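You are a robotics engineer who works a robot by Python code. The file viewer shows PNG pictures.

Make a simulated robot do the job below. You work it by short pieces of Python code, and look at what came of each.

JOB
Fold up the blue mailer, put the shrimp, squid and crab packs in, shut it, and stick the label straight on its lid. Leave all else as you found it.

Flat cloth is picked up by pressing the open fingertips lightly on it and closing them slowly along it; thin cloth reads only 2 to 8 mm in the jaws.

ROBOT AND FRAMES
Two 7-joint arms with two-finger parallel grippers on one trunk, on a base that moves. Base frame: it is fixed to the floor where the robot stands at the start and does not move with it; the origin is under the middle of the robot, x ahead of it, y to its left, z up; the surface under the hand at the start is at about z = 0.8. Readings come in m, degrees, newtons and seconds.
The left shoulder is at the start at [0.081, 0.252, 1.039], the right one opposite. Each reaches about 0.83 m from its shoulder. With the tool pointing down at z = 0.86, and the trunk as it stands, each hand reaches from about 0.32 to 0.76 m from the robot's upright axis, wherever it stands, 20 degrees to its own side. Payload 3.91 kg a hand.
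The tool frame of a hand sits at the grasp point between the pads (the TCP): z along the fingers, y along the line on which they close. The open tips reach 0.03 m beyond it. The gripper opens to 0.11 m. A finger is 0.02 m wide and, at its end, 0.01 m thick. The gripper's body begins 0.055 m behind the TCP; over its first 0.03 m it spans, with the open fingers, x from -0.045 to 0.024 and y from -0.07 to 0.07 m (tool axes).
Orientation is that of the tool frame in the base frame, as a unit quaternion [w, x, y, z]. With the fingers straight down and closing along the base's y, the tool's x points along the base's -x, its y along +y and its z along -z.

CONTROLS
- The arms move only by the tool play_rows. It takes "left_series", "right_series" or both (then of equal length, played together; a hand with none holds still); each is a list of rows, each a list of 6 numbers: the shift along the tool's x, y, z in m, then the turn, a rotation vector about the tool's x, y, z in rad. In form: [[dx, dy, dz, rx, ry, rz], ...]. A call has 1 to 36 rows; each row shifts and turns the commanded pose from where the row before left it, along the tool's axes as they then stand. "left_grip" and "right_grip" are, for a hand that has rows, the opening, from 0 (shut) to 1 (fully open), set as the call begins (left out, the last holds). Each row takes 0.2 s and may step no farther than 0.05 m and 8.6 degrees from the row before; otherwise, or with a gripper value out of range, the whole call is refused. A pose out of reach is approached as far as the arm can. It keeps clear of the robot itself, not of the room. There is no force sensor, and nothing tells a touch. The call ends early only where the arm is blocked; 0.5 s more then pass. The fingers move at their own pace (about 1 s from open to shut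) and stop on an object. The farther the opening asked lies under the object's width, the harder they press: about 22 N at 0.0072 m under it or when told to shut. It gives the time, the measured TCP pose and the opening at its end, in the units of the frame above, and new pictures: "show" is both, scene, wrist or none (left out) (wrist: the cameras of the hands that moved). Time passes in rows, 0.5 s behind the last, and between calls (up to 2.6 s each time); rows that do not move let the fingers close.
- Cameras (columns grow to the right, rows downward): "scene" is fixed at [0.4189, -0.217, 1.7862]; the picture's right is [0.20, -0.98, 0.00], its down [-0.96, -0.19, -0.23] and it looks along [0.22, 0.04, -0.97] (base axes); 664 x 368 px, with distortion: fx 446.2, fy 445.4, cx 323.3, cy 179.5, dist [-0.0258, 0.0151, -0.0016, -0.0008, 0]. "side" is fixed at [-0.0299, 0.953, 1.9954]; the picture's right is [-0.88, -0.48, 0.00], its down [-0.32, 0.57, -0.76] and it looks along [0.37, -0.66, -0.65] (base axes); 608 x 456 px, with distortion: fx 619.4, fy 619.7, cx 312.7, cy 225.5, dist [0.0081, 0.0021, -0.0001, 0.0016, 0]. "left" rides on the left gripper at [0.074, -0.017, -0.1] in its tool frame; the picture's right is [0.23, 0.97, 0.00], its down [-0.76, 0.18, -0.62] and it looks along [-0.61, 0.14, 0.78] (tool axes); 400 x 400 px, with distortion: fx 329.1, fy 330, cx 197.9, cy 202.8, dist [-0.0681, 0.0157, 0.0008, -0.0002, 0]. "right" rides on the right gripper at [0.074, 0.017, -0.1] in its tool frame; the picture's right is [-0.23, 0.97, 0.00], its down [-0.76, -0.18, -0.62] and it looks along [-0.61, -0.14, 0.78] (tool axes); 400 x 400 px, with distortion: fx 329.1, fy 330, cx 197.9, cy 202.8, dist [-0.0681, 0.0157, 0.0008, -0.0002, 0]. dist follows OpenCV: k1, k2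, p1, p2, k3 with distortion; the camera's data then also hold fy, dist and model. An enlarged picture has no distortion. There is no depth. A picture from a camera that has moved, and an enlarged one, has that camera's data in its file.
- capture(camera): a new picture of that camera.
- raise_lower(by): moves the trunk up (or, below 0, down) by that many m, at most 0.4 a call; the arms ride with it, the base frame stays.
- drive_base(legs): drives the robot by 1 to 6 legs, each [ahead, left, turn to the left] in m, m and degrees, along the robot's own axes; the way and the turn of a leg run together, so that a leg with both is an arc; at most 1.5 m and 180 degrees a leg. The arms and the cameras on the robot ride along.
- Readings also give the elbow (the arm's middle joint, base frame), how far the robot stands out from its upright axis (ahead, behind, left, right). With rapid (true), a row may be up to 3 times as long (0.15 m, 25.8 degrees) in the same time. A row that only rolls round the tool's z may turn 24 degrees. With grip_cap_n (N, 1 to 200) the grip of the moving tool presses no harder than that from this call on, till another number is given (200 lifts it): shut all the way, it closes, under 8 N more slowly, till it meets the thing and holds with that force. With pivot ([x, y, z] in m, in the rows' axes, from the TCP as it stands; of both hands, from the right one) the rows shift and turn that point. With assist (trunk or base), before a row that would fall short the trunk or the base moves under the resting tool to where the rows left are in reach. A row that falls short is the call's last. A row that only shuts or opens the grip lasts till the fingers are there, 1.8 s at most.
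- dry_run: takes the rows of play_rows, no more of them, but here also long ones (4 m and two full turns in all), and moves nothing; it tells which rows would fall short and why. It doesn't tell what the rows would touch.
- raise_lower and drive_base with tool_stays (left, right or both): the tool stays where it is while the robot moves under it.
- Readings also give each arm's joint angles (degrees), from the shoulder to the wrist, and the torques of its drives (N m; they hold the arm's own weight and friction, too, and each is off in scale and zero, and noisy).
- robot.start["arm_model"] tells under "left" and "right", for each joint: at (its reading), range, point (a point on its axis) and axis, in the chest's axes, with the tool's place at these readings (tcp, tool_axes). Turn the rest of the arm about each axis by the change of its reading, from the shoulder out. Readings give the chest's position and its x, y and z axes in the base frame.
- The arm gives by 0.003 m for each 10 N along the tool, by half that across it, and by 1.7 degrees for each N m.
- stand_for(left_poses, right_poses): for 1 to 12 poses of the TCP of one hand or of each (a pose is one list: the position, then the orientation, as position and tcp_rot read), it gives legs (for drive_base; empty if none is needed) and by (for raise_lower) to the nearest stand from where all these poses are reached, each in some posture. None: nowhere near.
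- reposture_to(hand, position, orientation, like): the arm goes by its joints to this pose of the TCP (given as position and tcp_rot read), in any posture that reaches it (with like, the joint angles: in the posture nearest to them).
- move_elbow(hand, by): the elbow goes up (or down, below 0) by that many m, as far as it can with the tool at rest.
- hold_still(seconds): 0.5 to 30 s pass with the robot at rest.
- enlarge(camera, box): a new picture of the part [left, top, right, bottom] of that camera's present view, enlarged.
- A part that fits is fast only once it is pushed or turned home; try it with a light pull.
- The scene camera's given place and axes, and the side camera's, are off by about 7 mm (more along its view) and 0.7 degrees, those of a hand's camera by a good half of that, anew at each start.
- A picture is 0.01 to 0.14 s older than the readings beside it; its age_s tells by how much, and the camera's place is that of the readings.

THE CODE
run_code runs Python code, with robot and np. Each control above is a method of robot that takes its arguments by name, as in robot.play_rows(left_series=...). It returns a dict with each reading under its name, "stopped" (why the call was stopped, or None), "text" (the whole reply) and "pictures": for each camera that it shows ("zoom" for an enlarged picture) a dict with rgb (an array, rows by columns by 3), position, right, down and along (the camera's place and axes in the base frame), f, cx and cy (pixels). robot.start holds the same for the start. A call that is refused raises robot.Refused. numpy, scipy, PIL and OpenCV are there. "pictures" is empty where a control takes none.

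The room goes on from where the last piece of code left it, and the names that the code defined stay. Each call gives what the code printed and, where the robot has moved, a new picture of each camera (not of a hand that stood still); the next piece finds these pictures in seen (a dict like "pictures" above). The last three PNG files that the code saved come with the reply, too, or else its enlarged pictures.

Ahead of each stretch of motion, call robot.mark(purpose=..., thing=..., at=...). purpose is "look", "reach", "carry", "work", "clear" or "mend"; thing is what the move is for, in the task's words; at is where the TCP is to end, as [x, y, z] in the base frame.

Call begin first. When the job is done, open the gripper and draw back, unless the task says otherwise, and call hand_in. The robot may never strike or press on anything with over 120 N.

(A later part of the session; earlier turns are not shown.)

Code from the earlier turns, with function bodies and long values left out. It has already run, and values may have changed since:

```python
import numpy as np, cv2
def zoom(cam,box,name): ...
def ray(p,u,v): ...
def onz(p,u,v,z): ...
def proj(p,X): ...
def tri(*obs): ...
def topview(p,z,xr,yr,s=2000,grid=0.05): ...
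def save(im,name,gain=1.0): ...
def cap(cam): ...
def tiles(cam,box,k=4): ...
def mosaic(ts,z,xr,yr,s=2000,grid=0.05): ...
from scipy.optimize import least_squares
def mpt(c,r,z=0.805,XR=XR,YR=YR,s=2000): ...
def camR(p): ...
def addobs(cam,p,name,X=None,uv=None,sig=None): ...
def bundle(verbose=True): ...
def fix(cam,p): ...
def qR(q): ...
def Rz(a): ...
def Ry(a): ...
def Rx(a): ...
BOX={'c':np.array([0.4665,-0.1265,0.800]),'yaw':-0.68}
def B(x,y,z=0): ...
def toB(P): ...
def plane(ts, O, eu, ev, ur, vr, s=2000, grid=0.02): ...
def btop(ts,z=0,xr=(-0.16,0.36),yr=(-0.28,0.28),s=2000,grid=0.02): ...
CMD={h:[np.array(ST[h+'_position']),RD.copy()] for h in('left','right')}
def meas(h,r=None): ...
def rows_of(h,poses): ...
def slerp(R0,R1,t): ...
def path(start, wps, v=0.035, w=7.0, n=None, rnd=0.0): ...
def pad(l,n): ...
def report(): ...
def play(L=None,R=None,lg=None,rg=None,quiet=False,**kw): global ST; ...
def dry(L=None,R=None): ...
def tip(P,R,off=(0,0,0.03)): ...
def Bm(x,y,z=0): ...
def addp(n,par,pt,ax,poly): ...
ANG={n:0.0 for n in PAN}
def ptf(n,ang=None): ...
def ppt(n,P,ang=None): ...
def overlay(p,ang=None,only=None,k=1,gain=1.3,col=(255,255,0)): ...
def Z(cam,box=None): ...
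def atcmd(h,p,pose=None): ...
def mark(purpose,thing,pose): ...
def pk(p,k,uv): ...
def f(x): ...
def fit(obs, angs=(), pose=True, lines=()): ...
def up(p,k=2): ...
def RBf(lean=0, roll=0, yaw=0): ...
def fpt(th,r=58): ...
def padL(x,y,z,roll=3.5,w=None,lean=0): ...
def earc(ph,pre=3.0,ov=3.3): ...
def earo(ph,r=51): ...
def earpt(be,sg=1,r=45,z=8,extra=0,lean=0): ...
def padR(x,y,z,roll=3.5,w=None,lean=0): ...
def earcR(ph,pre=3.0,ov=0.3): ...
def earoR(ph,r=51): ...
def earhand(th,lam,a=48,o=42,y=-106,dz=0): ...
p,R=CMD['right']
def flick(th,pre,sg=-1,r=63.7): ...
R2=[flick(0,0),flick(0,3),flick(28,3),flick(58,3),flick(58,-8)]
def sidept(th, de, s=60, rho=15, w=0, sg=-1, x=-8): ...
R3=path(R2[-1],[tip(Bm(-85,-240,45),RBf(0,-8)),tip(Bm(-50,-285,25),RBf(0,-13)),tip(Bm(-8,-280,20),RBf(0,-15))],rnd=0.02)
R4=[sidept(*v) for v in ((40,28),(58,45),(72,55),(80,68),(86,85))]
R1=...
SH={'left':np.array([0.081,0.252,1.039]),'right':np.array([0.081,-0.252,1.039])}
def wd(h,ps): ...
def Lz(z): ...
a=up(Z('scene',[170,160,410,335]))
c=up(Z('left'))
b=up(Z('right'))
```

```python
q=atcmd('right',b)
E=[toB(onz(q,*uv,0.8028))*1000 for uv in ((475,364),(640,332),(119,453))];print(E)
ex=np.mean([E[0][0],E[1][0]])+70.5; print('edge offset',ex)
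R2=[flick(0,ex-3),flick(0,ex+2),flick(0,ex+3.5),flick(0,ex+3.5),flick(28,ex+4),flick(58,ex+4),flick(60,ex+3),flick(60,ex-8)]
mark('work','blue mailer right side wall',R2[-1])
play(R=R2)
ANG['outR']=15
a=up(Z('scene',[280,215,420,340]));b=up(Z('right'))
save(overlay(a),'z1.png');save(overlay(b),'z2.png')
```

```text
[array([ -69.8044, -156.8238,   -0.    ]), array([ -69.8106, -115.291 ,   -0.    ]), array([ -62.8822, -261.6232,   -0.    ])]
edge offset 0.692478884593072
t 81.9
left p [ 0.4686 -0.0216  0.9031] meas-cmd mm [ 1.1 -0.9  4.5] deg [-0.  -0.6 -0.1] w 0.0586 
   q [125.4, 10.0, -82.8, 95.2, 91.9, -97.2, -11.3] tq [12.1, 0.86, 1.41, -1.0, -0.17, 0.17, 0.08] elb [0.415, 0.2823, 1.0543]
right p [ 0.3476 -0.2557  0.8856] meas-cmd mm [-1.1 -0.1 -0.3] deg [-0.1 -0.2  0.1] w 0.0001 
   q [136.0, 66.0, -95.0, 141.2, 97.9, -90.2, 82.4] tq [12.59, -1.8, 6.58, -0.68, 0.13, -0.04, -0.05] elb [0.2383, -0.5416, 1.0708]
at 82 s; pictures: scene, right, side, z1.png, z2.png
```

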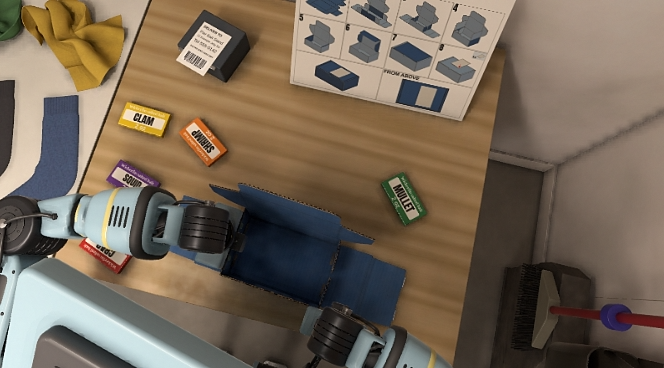

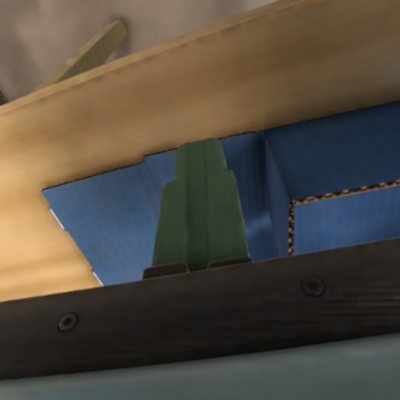

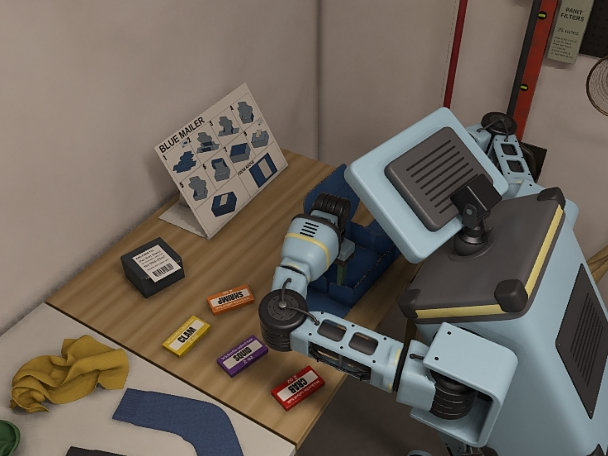

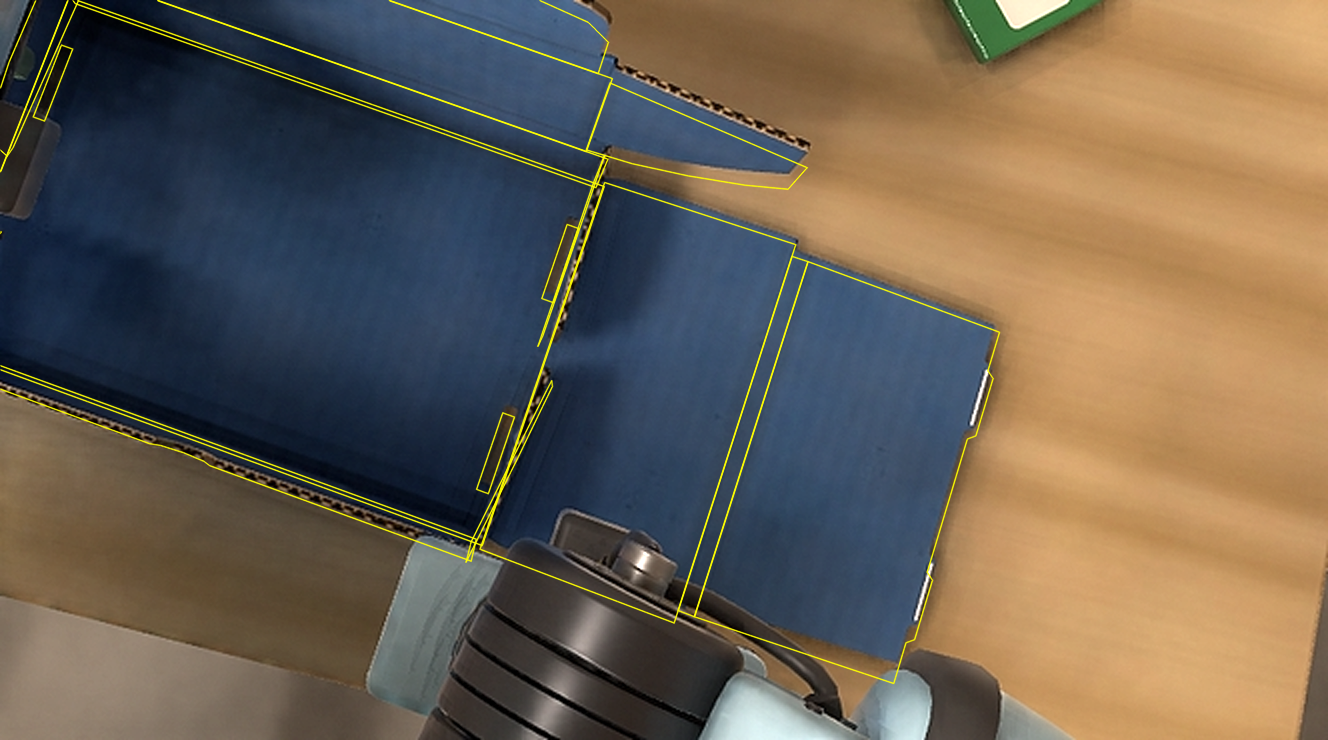

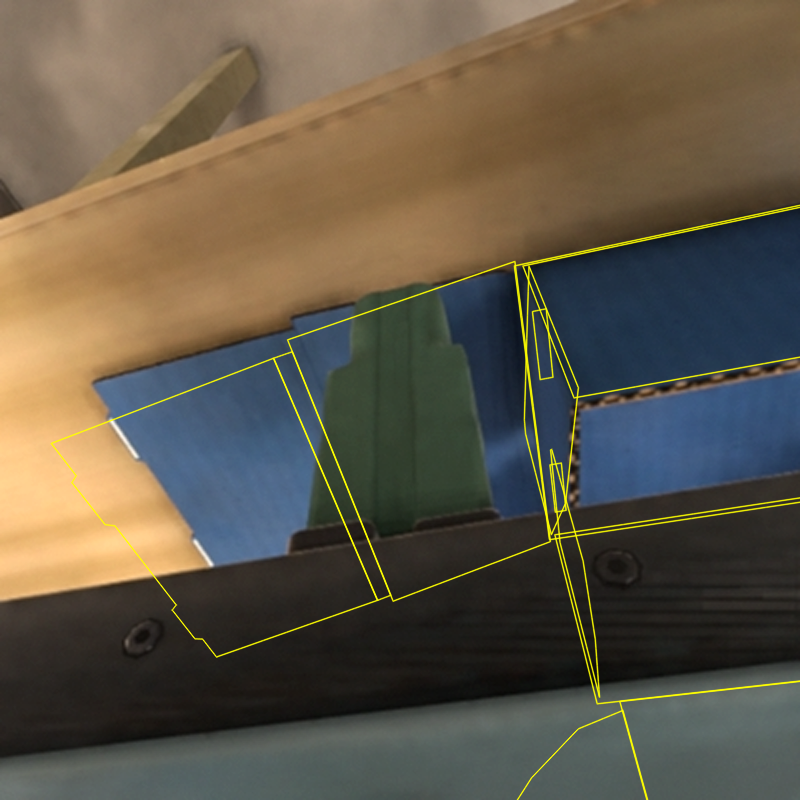

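```python
ANG['outR']=0
fit([(a,(995,325),'inR',(63.3,-263.5,0)),(a,(798,240),'outR',(70.5,-184.3,0)),(a,(57,82),'base',(36.5,102,0)),(a,(497,448),'base',(-36.5,-102,0)),(a,(809,147),'flR',(249,-163.5,-1)),(a,(615,58),'lid',(279.5,-97.5,-1))],['back'])
q=atcmd('right',b)
E=[toB(onz(q,*uv,0.8028))*1000 for uv in ((292,318),(500,270),(94,382))];print(E)
ex=np.mean([E[0][0],E[1][0]])+70.5; print('edge offset',ex)
R2=path(CMD['right'],[flick(30,ex-6),flick(3,ex-3.5)],n=3)+[flick(0,ex-2),flick(0,ex+3.5),flick(27,ex+8),flick(56,ex+12.5),flick(60,ex+13.5),flick(60,ex-2)]
mark('mend','blue mailer right side wall',R2[-1])
play(R=R2)
a=up(Z('scene',[280,215,420,340]));b=up(Z('right'))
save(overlay(a),'z1.png');save(overlay(b),'z2.png')
```

```text
box [ 0.4557 -0.1274  0.8028] -6.83 {'back': np.float64(86.4)} res [-0.7 -0.3  0.   0.1 -0.1  0.  -0.2  1.7  0.3  0.9 -0.7 -0.   0.1 -0.4  0.1 -0.2 -0.2 -0. ]
[array([ -71.5099, -182.6556,   -0.    ]), array([ -71.9358, -111.8778,   -0.    ]), array([ -63.8274, -261.6457,   -0.    ])]
edge offset -1.222838599515768
t 84.0
left p [ 0.4684 -0.0214  0.9028] meas-cmd mm [ 0.9 -0.7  4.2] deg [-0.1 -0.6  0.1] w 0.0585 
   q [125.2, 10.0, -82.9, 95.1, 91.8, -97.0, -11.4] tq [12.14, 1.79, 1.74, -0.25, -0.17, 0.14, 0.12] elb [0.4129, 0.2799, 1.0518]
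right p [ 0.3557 -0.2573  0.885 ] meas-cmd mm [-0.1  0.5 -0.9] deg [-0.1 -0.3 -0.2] w 0.0001 
   q [135.9, 65.7, -95.8, 139.8, 97.2, -89.8, 80.8] tq [11.84, -1.39, 6.85, -0.95, 0.14, -0.01, -0.12] elb [0.2412, -0.5459, 1.0724]
at 84 s; pictures: scene, right, side, z1.png, z2.png
```

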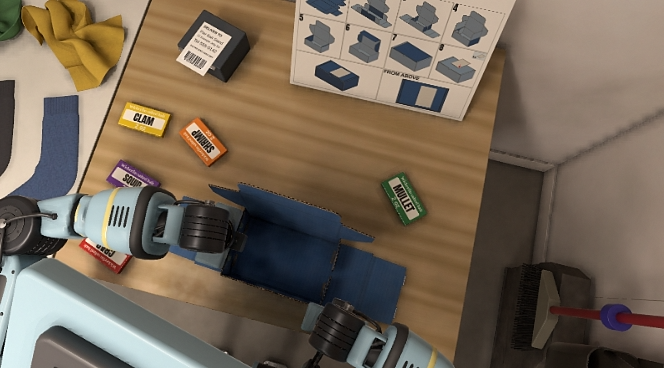

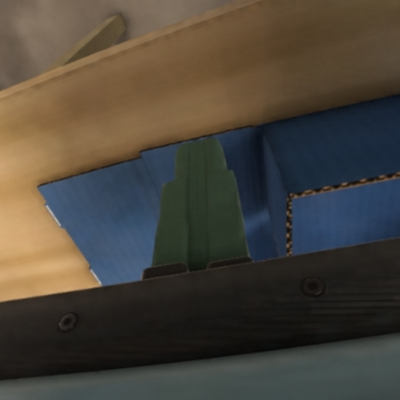

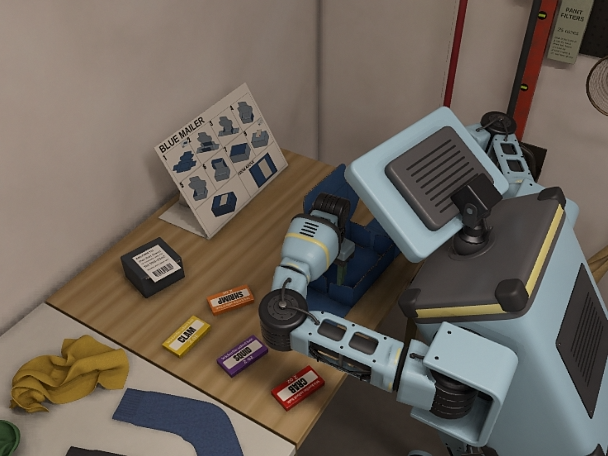

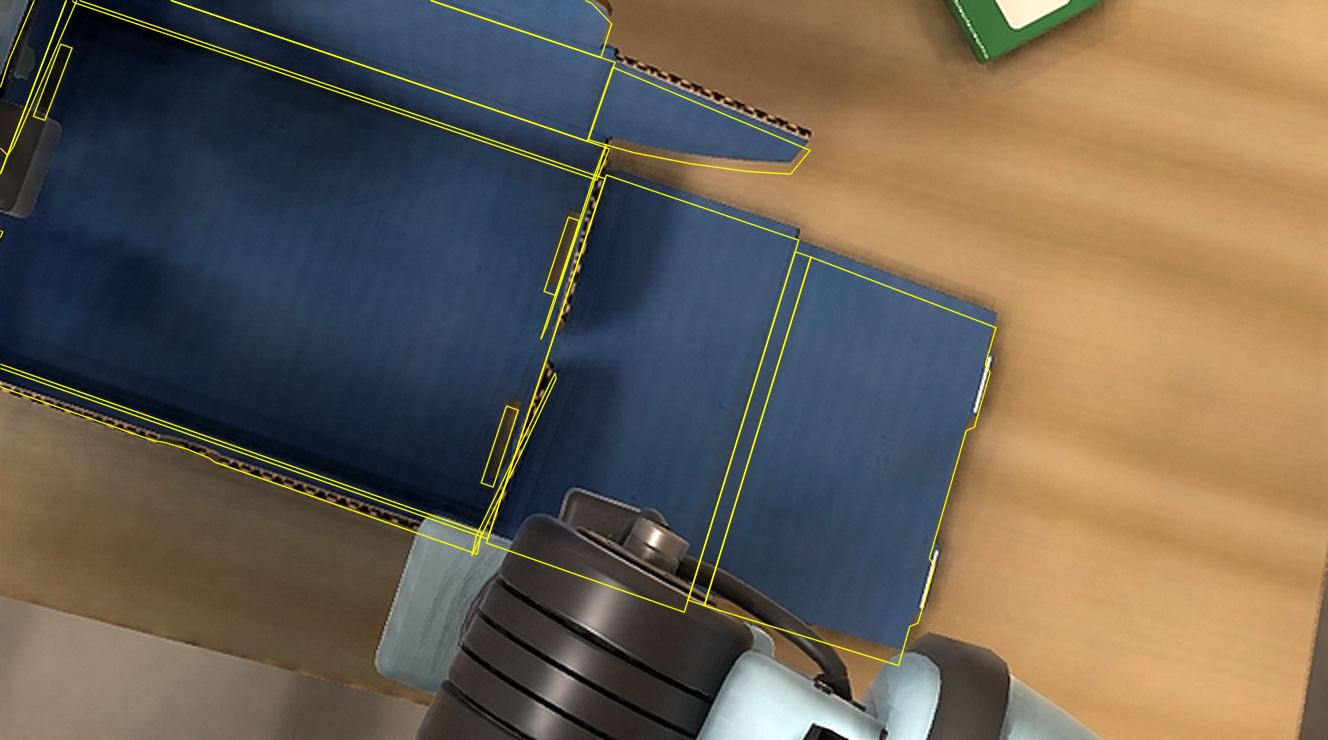

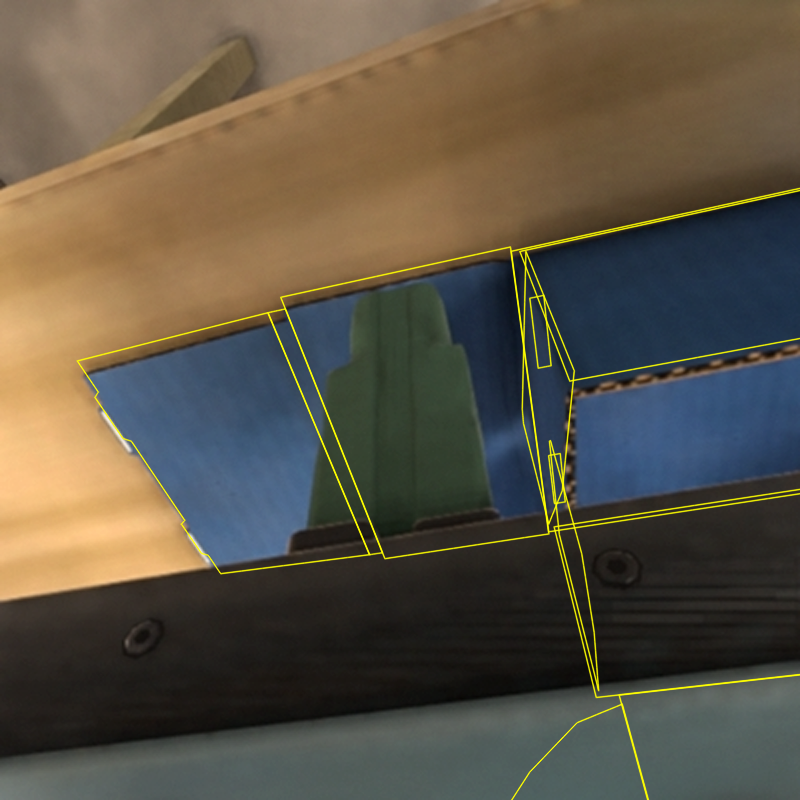

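```python
fit([(a,(997,313),'inR',(63.3,-263.5,0)),(a,(800,229),'outR',(70.5,-184.3,0)),(a,(57,82),'base',(36.5,102,0)),(a,(499,440),'base',(-36.5,-102,0)),(a,(811,135),'flR',(249,-163.5,-1)),(a,(617,48),'lid',(279.5,-97.5,-1))],['back'])
def steppose(x,Y,z,sg=-1):
    # far corner of the outer pad at (x, sg*Y, z); hand fully open, turned so that the inner finger is clear of the front wall
    return tip(Bm(x,sg*Y,z),RBf(0,0,-sg*6),(-0.01,sg*0.055,0.03))
Rp=path(CMD['right'],[steppose(-72,192,30),steppose(-68.5,189,3)],n=5,rnd=0.01)
dry(R=Rp);print(wd('right',Rp))
print([ (toB(p+R@[-0.01,0.055,0.03])*1000).round(1) for p,R in [tuple(CMD['right'])]+Rp])
```

```text
box [ 0.4573 -0.1278  0.8028] -6.17 {'back': np.float64(86.3)} res [-0.6 -0.3  0.  -0.3  0.1 -0.   0.2  1.8  0.4  0.6 -1.5  0.   0.2 -0.2  0.  -0.2  0.2 -0. ]
every row is in reach
[0.277 0.275 0.275 0.277 0.278]
[array([-76.3, -85.2,  53.1]), array([-77.9, -84.6,  47.8]), array([-81.2, -83.3,  37.3]), array([-82.8, -82. ,  25.2]), array([-81. , -80.4,  10.5]), array([-80. , -79.6,   3. ])]
at 84 s; pictures: scene, side
```

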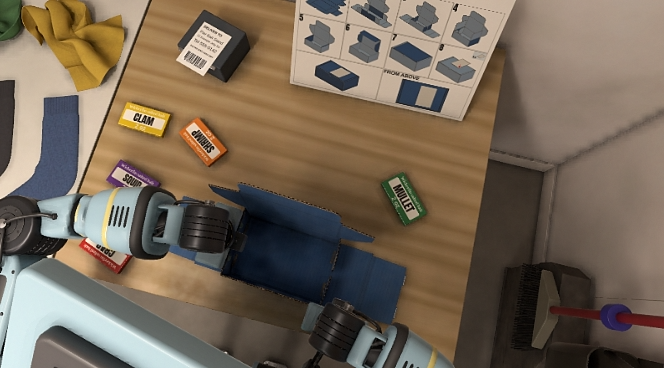

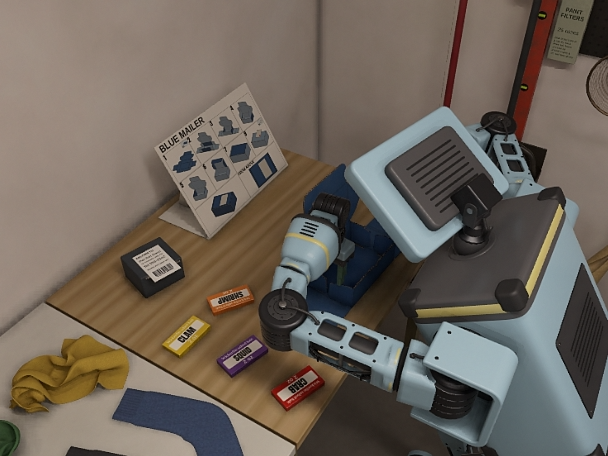

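```python
def steppose(x,Y,z,sg=-1):
    return tip(Bm(x,sg*Y,z),RBf(0,0,-sg*7),(-0.01,sg*0.055,0.03))
Rp=path(CMD['right'],[steppose(-76,193,35),steppose(-68.5,189,2)],n=5,rnd=0.01)
mark('mend','blue mailer right side wall',Rp[-1])
play(R=Rp,rg=1.0)
b=up(Z('right'));c=up(Z('right',[50,155,140,245]))
save(overlay(b),'z2.png');save(c['rgb'],'z1.png',1.3)
```

```text
t 85.5
left p [ 0.4683 -0.0214  0.9028] meas-cmd mm [ 0.8 -0.7  4.2] deg [-0.1 -0.6  0.1] w 0.0586 
   q [125.2, 10.0, -82.9, 95.2, 91.8, -97.0, -11.4] tq [12.17, 1.22, 1.94, -0.88, -0.09, 0.21, 0.08] elb [0.4119, 0.2814, 1.0539]
right p [ 0.3586 -0.2534  0.8336] meas-cmd mm [ 0.5  0.1 -1.2] deg [-0.   0.1  0.2] w 0.11 
   q [128.4, 65.1, -99.2, 139.6, 87.8, -85.3, 73.4] tq [12.52, -1.09, 6.72, 0.11, -0.04, 0.11, -0.11] elb [0.2457, -0.5417, 1.0501]
at 85 s; pictures: scene, right, side, z2.png, z1.png
```

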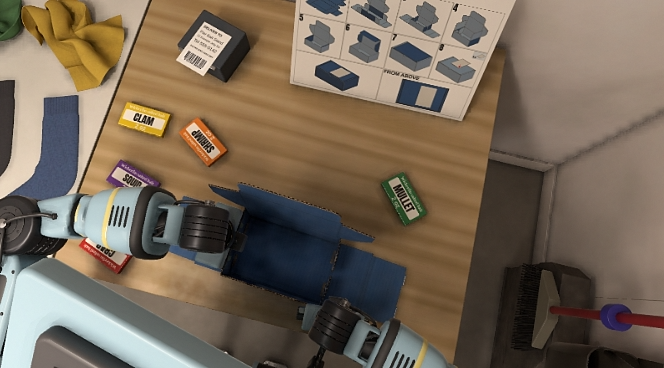

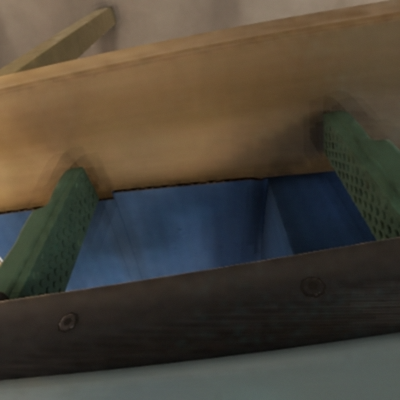

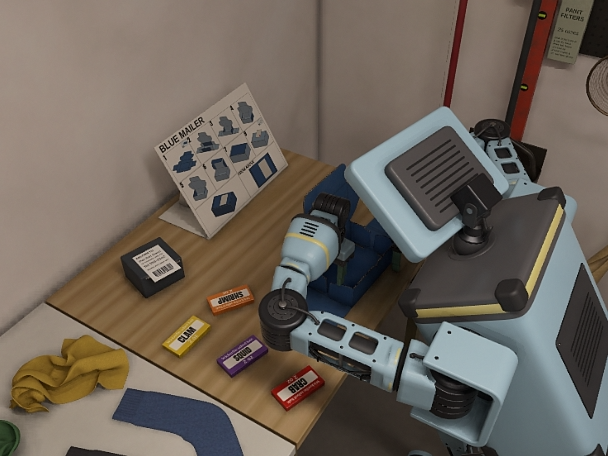

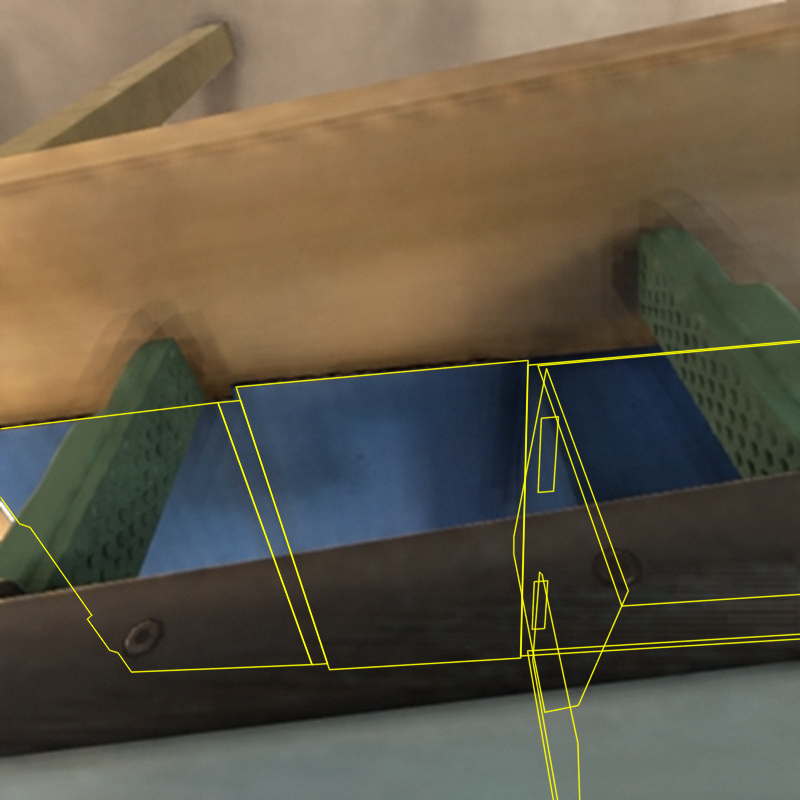

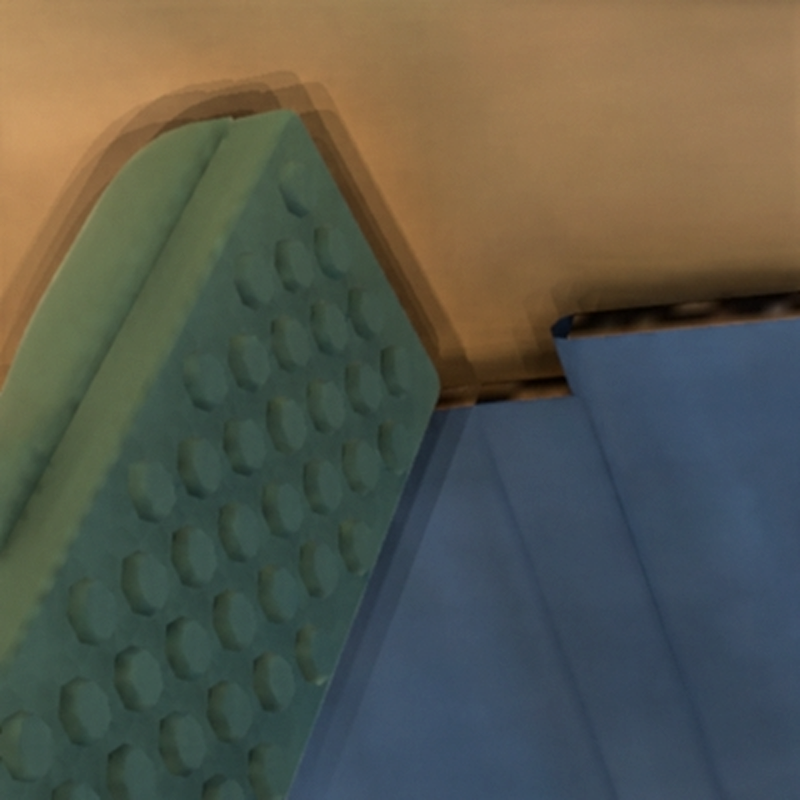

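```python
q=atcmd('right',c)
s1=toB(onz(q,563,339,0.8028-0.0))*1000;s2=toB(onz(q,577,396,0.8028))*1000;s3=toB(onz(q,480,405,0.8028))*1000;pc=toB(onz(q,441,392,0.8048))*1000
print(s1,s2,s3,pc)
```

```text
[ -69.4253 -182.6868   -0.    ] [ -65.2276 -182.9949   -0.    ] [ -65.2138 -188.8967   -0.    ] [ -67.8704 -189.9895    2.    ]
at 85 s; pictures: none, as the robot has not moved
```

```python
def steparc(th,pre,Ye=183,x=-68.3,sg=-1):
    t=np.radians(th); return steppose(x,Ye-76+(76-pre)*np.cos(t)+1.0*np.sin(t),-1.3+(76-pre*0.5)*np.sin(t)-1.5*np.cos(t),sg)
Rp=[steppose(-68.3,186.5,-2.6),steppose(-68.3,181.5,-2.7),steppose(-68.3,179,-2.7),steparc(25,3.0),steparc(54,2.5),steparc(59,2.0),steppose(-76,152,62)]
mark('work','blue mailer right side wall',Rp[-1])
play(R=Rp)
a=up(Z('scene',[280,215,420,340]));b=up(Z('right'))
save(overlay(a),'z1.png');save(overlay(b),'z2.png')
```

```text
t 87.3
left p [ 0.4687 -0.0213  0.9028] meas-cmd mm [ 1.2 -0.6  4.2] deg [-0.  -0.5  0.1] w 0.0585 
   q [125.3, 10.0, -82.8, 95.1, 91.9, -97.1, -11.4] tq [12.21, 0.87, 1.72, -0.11, 0.01, 0.11, 0.09] elb [0.4123, 0.2777, 1.0546]
right p [ 0.3552 -0.2156  0.8925] meas-cmd mm [ 0.6  0.3 -2.3] deg [0.1 0.1 0.2] w 0.11 
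   q [136.7, 57.1, -94.6, 139.1, 99.6, -88.8, 80.6] tq [13.38, -1.4, 6.69, -0.53, 0.13, 0.01, -0.11] elb [0.2813, -0.5126, 1.0845]
at 87 s; pictures: scene, right, side, z1.png, z2.png
```

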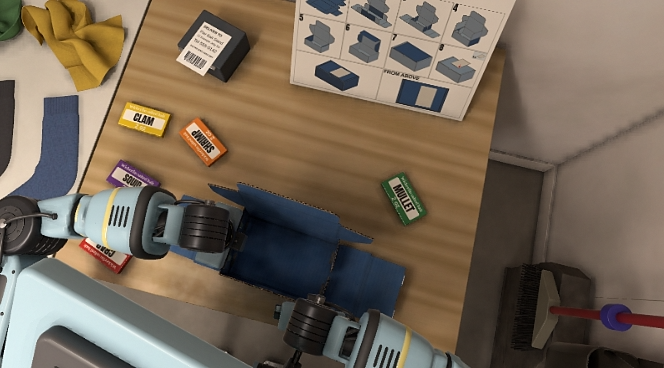

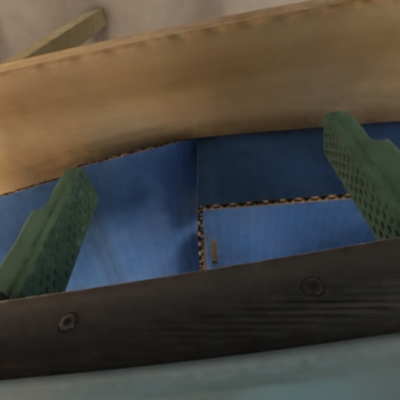

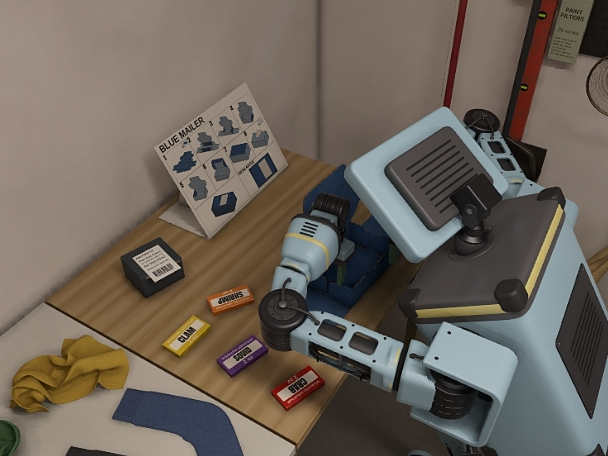

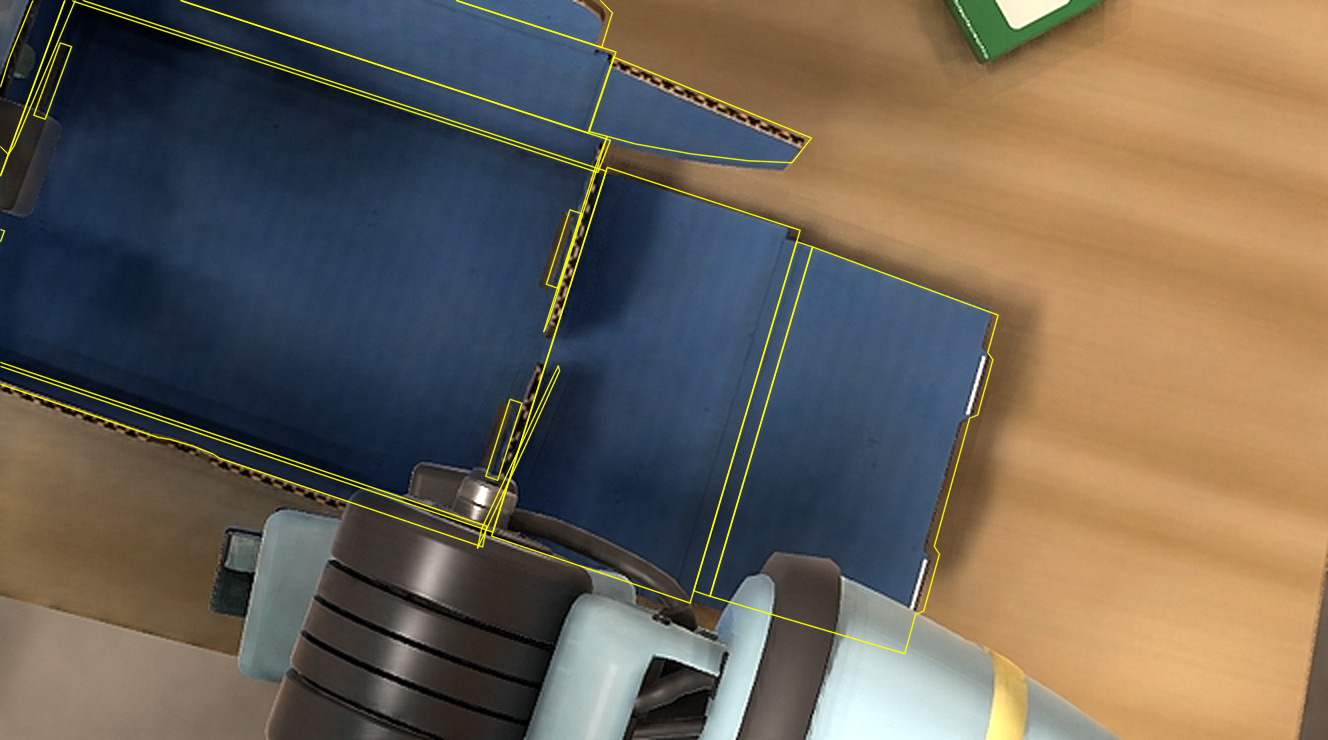

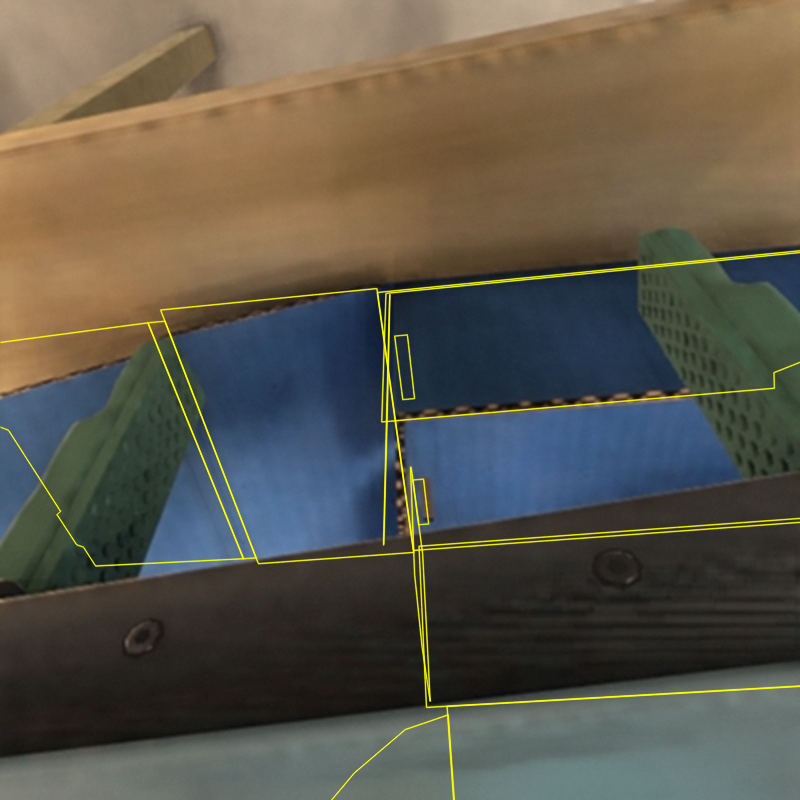

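```python
ANG['outR']=14;ANG['feR']=89
fit([(a,(988,315),'inR',(63.3,-263.5,0)),(a,(790,229),'outR',(70.5,-184.3,0)),(a,(52,82),'base',(36.5,102,0)),(a,(806,143),'flR',(249,-163.5,-1)),(a,(613,57),'lid',(279.5,-97.5,-1)),(a,(603,140),'back',(144.3,-105.5,-1.3)),(a,(540,366),'feR',(-126,-170,-1.3))],['back','outR','inR','feR'],
  lines=[(b,(260,313),'outR',(-70.5,-110,-1.3),(-70.5,-184,-1.3)),(b,(30,384),'inR',(-66,-190.5,-1.3),(-63.3,-263.5,-1.3)),(a,(560,255),'base',(22,-102,0),(51,-102,0))][:2])
print(toB(ppt('inR',(0,-263.5,-2.7)))*1000)
save(overlay(a),'z1.png')
```

```text
box [ 0.4564 -0.1257  0.8028] -6.93 {'back': np.float64(86.3), 'outR': np.float64(19.8), 'inR': np.float64(0.1), 'feR': np.float64(87.5)} res [ 1.3 -1.4  0.3 -0.1  0.3 -0.   1.   1.5  0.4 -0.2 -0.  -0.   0.4  0.6  0.  -0.5 -1.2 -0.  -1.5  0.3 -0.   0.9 -0.6]
[   0.     -254.7404   50.1244]
at 87 s; pictures: z1.png
```

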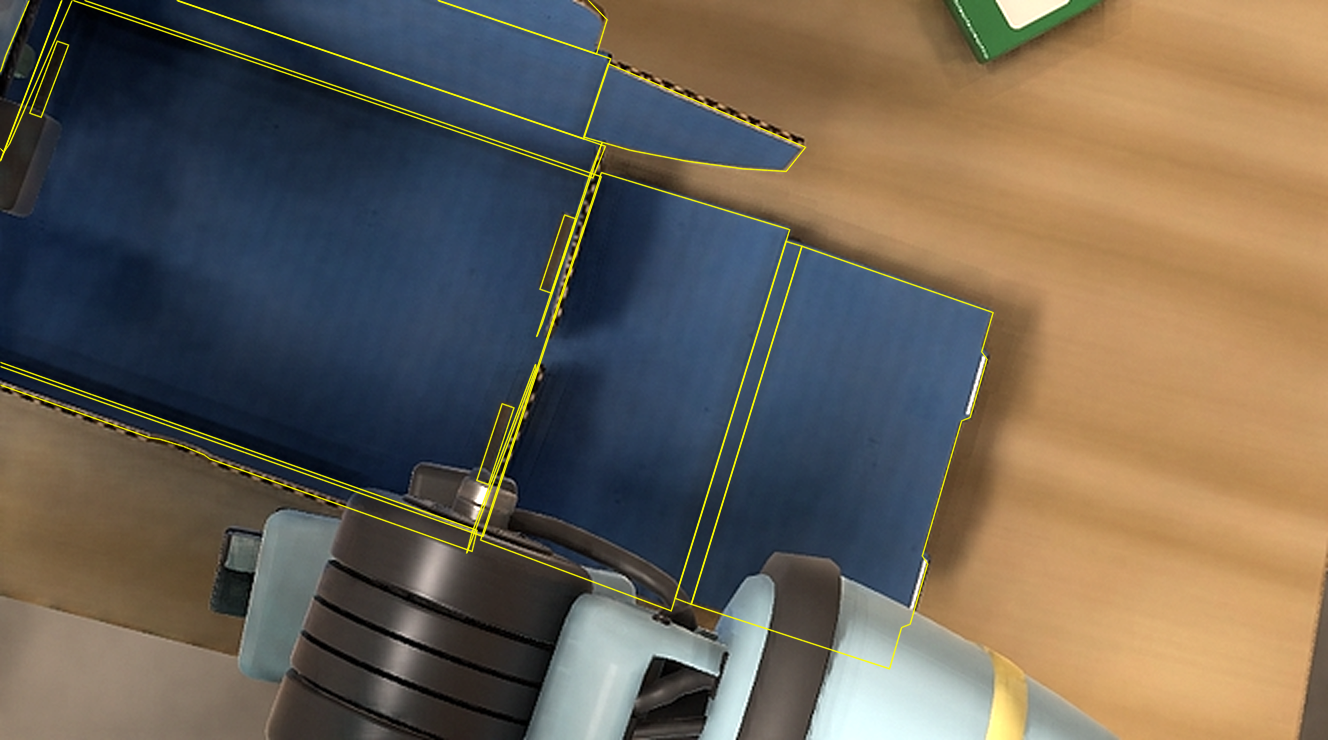

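```python
WS=0.066
def chain(th,de,s):
    t=np.radians(th);f=np.radians(th+de);m=np.radians(th+de/2)
    return np.array([108.3+76*np.cos(t)+6.2*np.cos(m)+s*np.cos(f)+1.35*np.sin(f),-1.3+76*np.sin(t)+6.2*np.sin(m)+s*np.sin(f)-1.35*np.cos(f)])
def sideA(th,de,sg=-1,x=-3,rho=15,dY=0,ov=14):
    f=th+de;r=np.radians(rho)
    if f<=90-rho: P=chain(th,de,73)-ov*np.array([np.sin(r),np.cos(r)]);off=(0.010,0.030)
    else:
        u=min(1,(f-(90-rho))/(90+rho))
        P=chain(th,de,73-ov-7*u**3); off=(0.010-0.010*u**3,0.030-0.0015*np.sin(np.pi*u))
    return tip(Bm(x,sg*(P[0]+dY),P[1]),RBf(0,sg*rho),(0,-sg*(WS/2+off[0]),off[1]))
A0=sideA(20,0,dY=9)
R3=path(CMD['right'],[tip(Bm(-95,-200,60),RBf(0,-6,2)),tip(Bm(-85,-312,40),RBf(0,-13)),tip(Bm(-30,-315,28),RBf(0,-15)),A0],rnd=0.02)
R4=[sideA(20,0,dY=0)]+[sideA(*v) for v in ((25,5),(32,13),(40,22),(48,31),(56,40),(64,48),(72,56),(78,64),(82,75),(84,85),(85,92))]
dry(R=R3+R4)
for p,R in R3+R4: print((toB(p+R@[0,WS/2,0.03])*1000).round(0),(toB(p+R@[0,-WS/2,0.03])*1000).round(0))
```

```text
every row is in reach
[-95. -86.  62.] [ -87. -151.   61.]
[ -95. -118.   63.] [ -90. -184.   59.]
[ -96. -151.   63.] [ -93. -217.   57.]
[ -94. -184.   61.] [ -93. -249.   53.]
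[ -91. -216.   56.] [ -90. -282.   46.]
[ -88. -249.   52.] [ -87. -314.   39.]
[ -79. -276.   47.] [ -79. -340.   32.]
[ -50. -282.   41.] [ -50. -346.   24.]
[ -18. -277.   36.] [ -18. -341.   19.]
[  -3. -270.   34.] [  -3. -333.   17.]
[  -3. -261.   34.] [  -3. -324.   17.]
[  -3. -253.   53.] [  -3. -316.   36.]
[  -3. -236.   77.] [  -3. -300.   60.]
[  -3. -212.  100.] [  -3. -276.   83.]
[  -3. -184.  116.] [  -3. -248.   99.]
[  -3. -157.  123.] [  -3. -221.  106.]
[  -3. -130.  124.] [  -3. -194.  107.]
[  -3. -104.  120.] [  -3. -168.  103.]
[ -3. -85. 112.] [  -3. -148.   95.]
[ -3. -70. 100.] [  -3. -134.   83.]
[ -3. -62.  90.] [  -3. -126.   73.]
[ -3. -59.  83.] [  -3. -123.   66.]
at 87 s; pictures: scene, side
```

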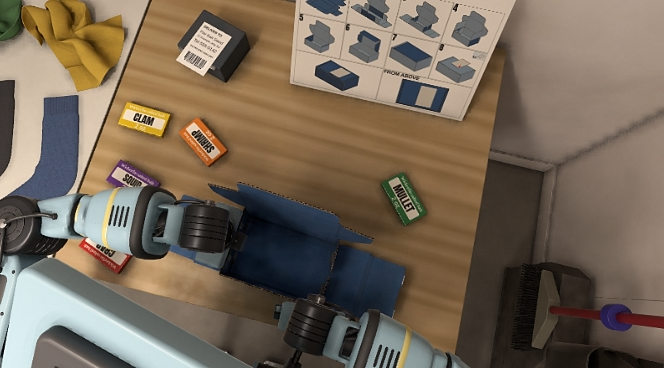

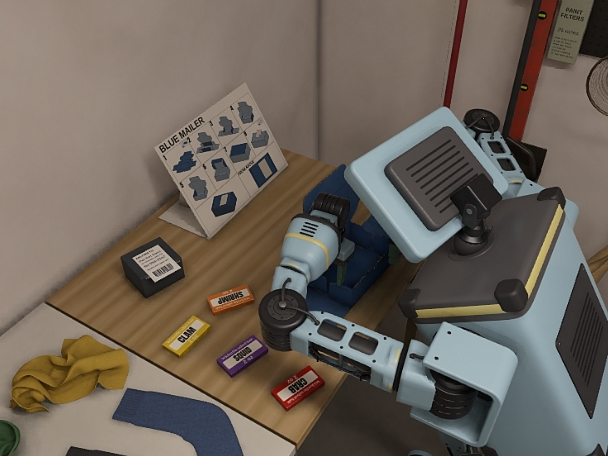

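```python
mark('reach','blue mailer right side wall',R3[-1])
play(R=R3,rg=WS/0.11,quiet=True)
mark('work','blue mailer right side wall',R4[-3])
play(R=R4[:-2])
ANG['outR']=82;ANG['rollR']=ANG['inR']=37.5
a=up(Z('scene',[215,190,400,335]));b=up(Z('right'));c=up(Z('left'))
save(overlay(a),'z1.png');save(overlay(b),'z2.png');save(overlay(c),'z3.png')
```

```text
t 92.0
left p [ 0.4686 -0.0211  0.9028] meas-cmd mm [ 1.1 -0.4  4.2] deg [-0.  -0.5  0.1] w 0.0585 
   q [125.0, 10.0, -82.5, 95.1, 91.6, -97.5, -11.4] tq [11.96, 0.55, 1.73, -0.5, -0.1, 0.44, 0.03] elb [0.4126, 0.28, 1.051]
right p [ 0.4397 -0.2341  0.9232] meas-cmd mm [-0.5  0.  -0.1] deg [-0.5  0.1  0. ] w 0.0658 
   q [137.5, 62.3, -93.7, 122.4, 105.8, -80.4, 66.9] tq [14.32, -3.45, 7.77, -0.46, 0.43, 0.82, -0.08] elb [0.2578, -0.5349, 1.0837]
at 92 s; pictures: scene, right, side, z1.png, z2.png, z3.png
```

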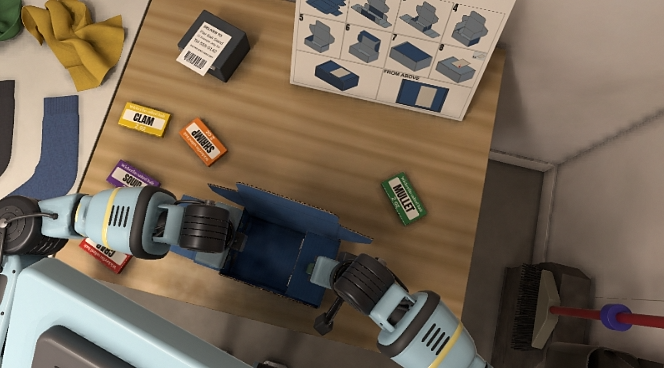

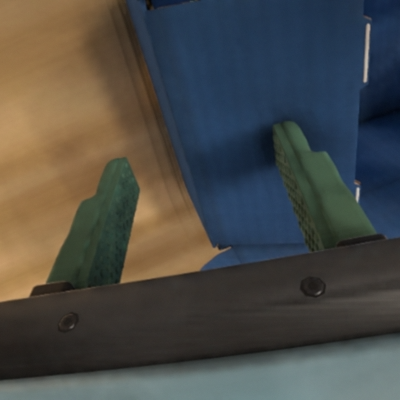

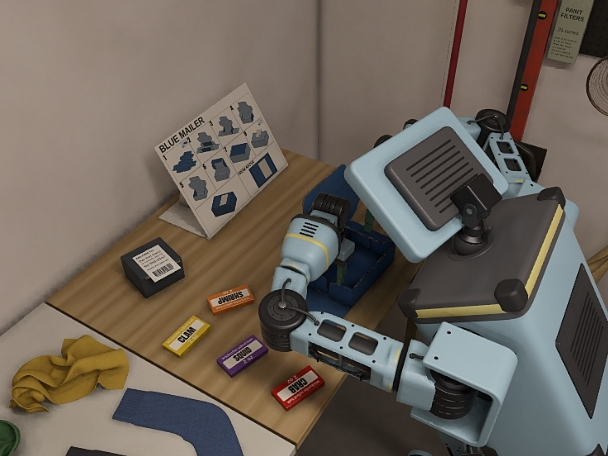

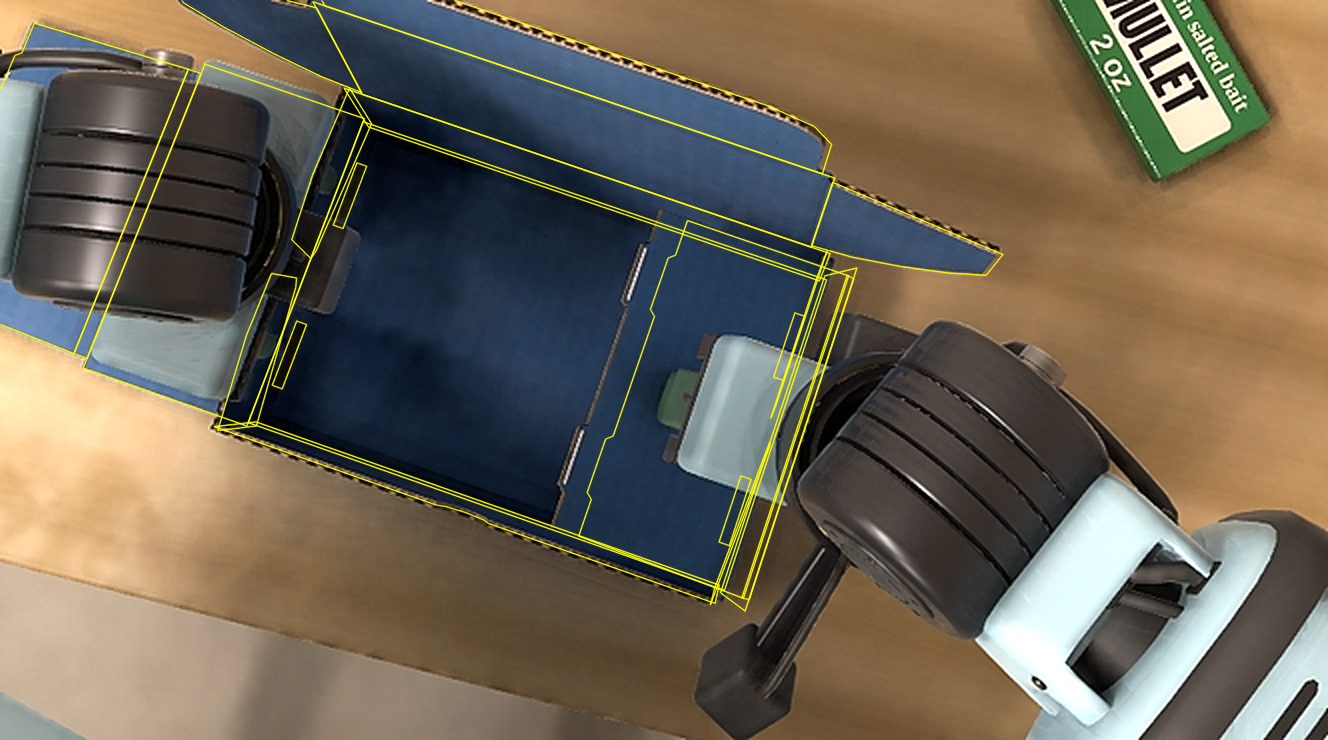

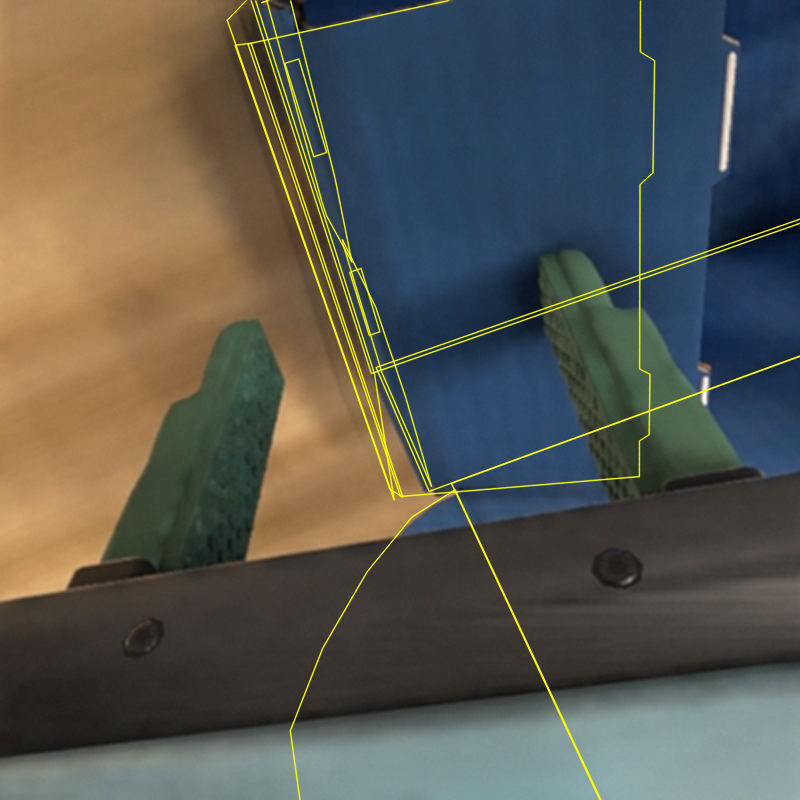

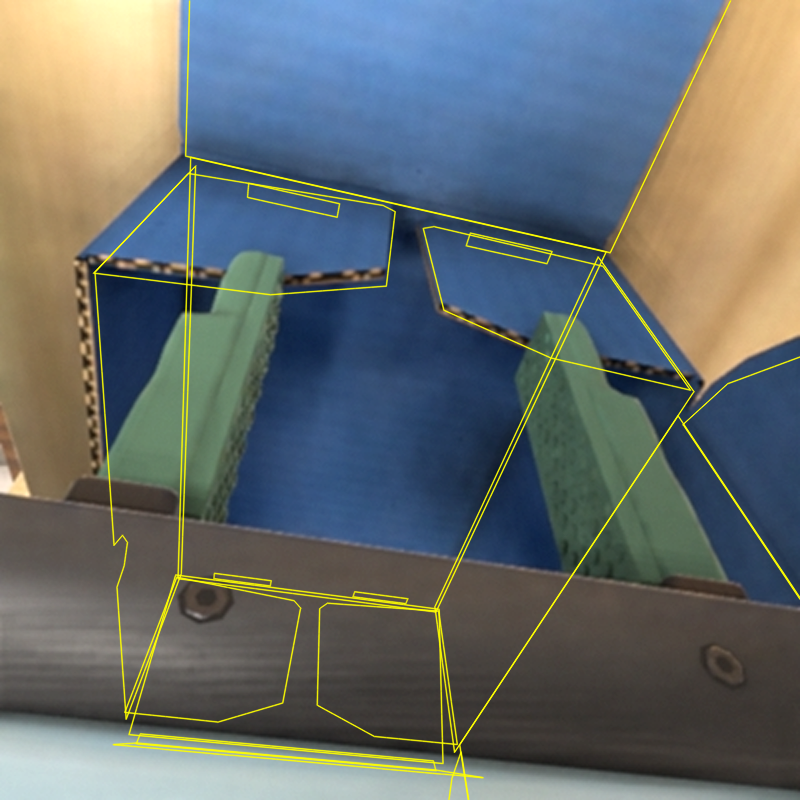

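```python
ANG['outR']=90;ANG['rollR']=ANG['inR']=32
def fit2(obs,lines=()):
    def f(x):
        ANG['outR']=x[0];ANG['rollR']=ANG['inR']=x[1]/2;r=[]
        for p,uv,n,P in obs:
            X=ppt(n,P);o,d=ray(p,*uv);r+=list(((X-o)-d*((X-o)@d))*1000)
        return r
    s=least_squares(f,[90,64]);f(s.x);print(s.x,np.round(s.fun,1))
fit2([(a,(660,212),'inR',(63.3,-263.5,-1.3)),(a,(553,521),'inR',(-63.3,-263.5,-1.3)),(b,(731,52),'inR',(-47,-265,-2.7)),(b,(723,170),'inR',(-26,-265,-2.7)),(b,(706,376),'inR',(26,-265,-2.7))])
save(overlay(b),'z2.png')
print(toB(ppt('inR',(0,-190.5,-1.3)))*1000,toB(ppt('inR',(0,-263.5,-1.3)))*1000)
```

```text
[92.5511 59.3514] [ 1.2  0.2  0.1 -2.2  0.8  0.1 -0.3  0.  -0.1 -0.3 -0.2 -0.3  0.5 -0.7  0.1]
[   0.     -101.6109   79.8695] [  0.     -37.2142 114.2506]
at 92 s; pictures: z2.png
```

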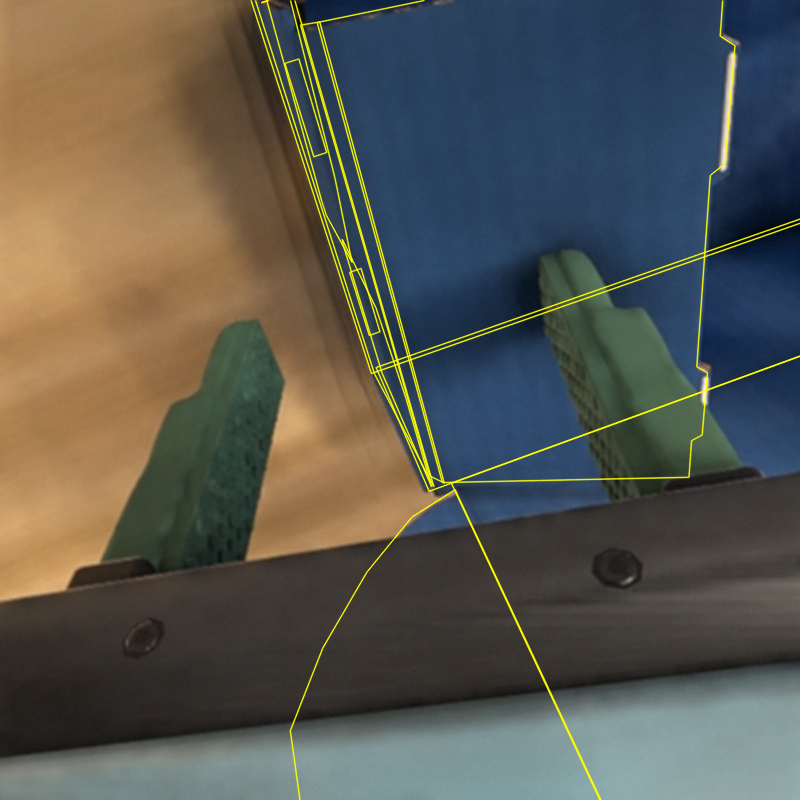

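```python
def sideB(Y,z,rho,w,sg=-1,x=-3):
    return tip(Bm(x,sg*Y,z),RBf(0,sg*rho),(0,-sg*w/2000,0.03))
mark('work','blue mailer right inner wall',sideB(100.7,22,0,9))
play(R=[sideB(62,88,15,66),sideB(56,76,14,66),sideB(52,66,11,66)],quiet=True)
play(R=[sideB(56,57,6,57),sideB(57,49,2,57),sideB(60,43,0,57)],rg=57/110,quiet=True)
b1=up(Z('right'));save(b1['rgb'],'z3.png',1.3)
report()
ANG['outR']=86;ANG['rollR']=ANG['inR']=63
a=up(Z('scene',[260,210,380,325]));save(overlay(a),'z1.png')
```

```text
left p [ 0.4685 -0.0213  0.9028] meas-cmd mm [ 1.  -0.6  4.2] deg [-0.  -0.5  0.1] w 0.058 
   q [124.5, 10.0, -82.7, 95.0, 91.4, -97.2, -11.5] tq [12.08, 1.15, 1.69, -0.77, 0.09, 0.14, 0.07] elb [0.4125, 0.2821, 1.0515]
right p [ 0.4428 -0.2131  0.8763] meas-cmd mm [0.1 0.1 0.5] deg [ 0.1 -0.4  0.2] w 0.0573 
   q [135.2, 50.9, -99.5, 121.6, 96.0, -85.6, 76.8] tq [15.39, -0.96, 6.4, -0.54, -0.09, -0.04, -0.01] elb [0.3068, -0.4896, 1.085]
at 94 s; pictures: scene, right, side, z3.png, z1.png
```

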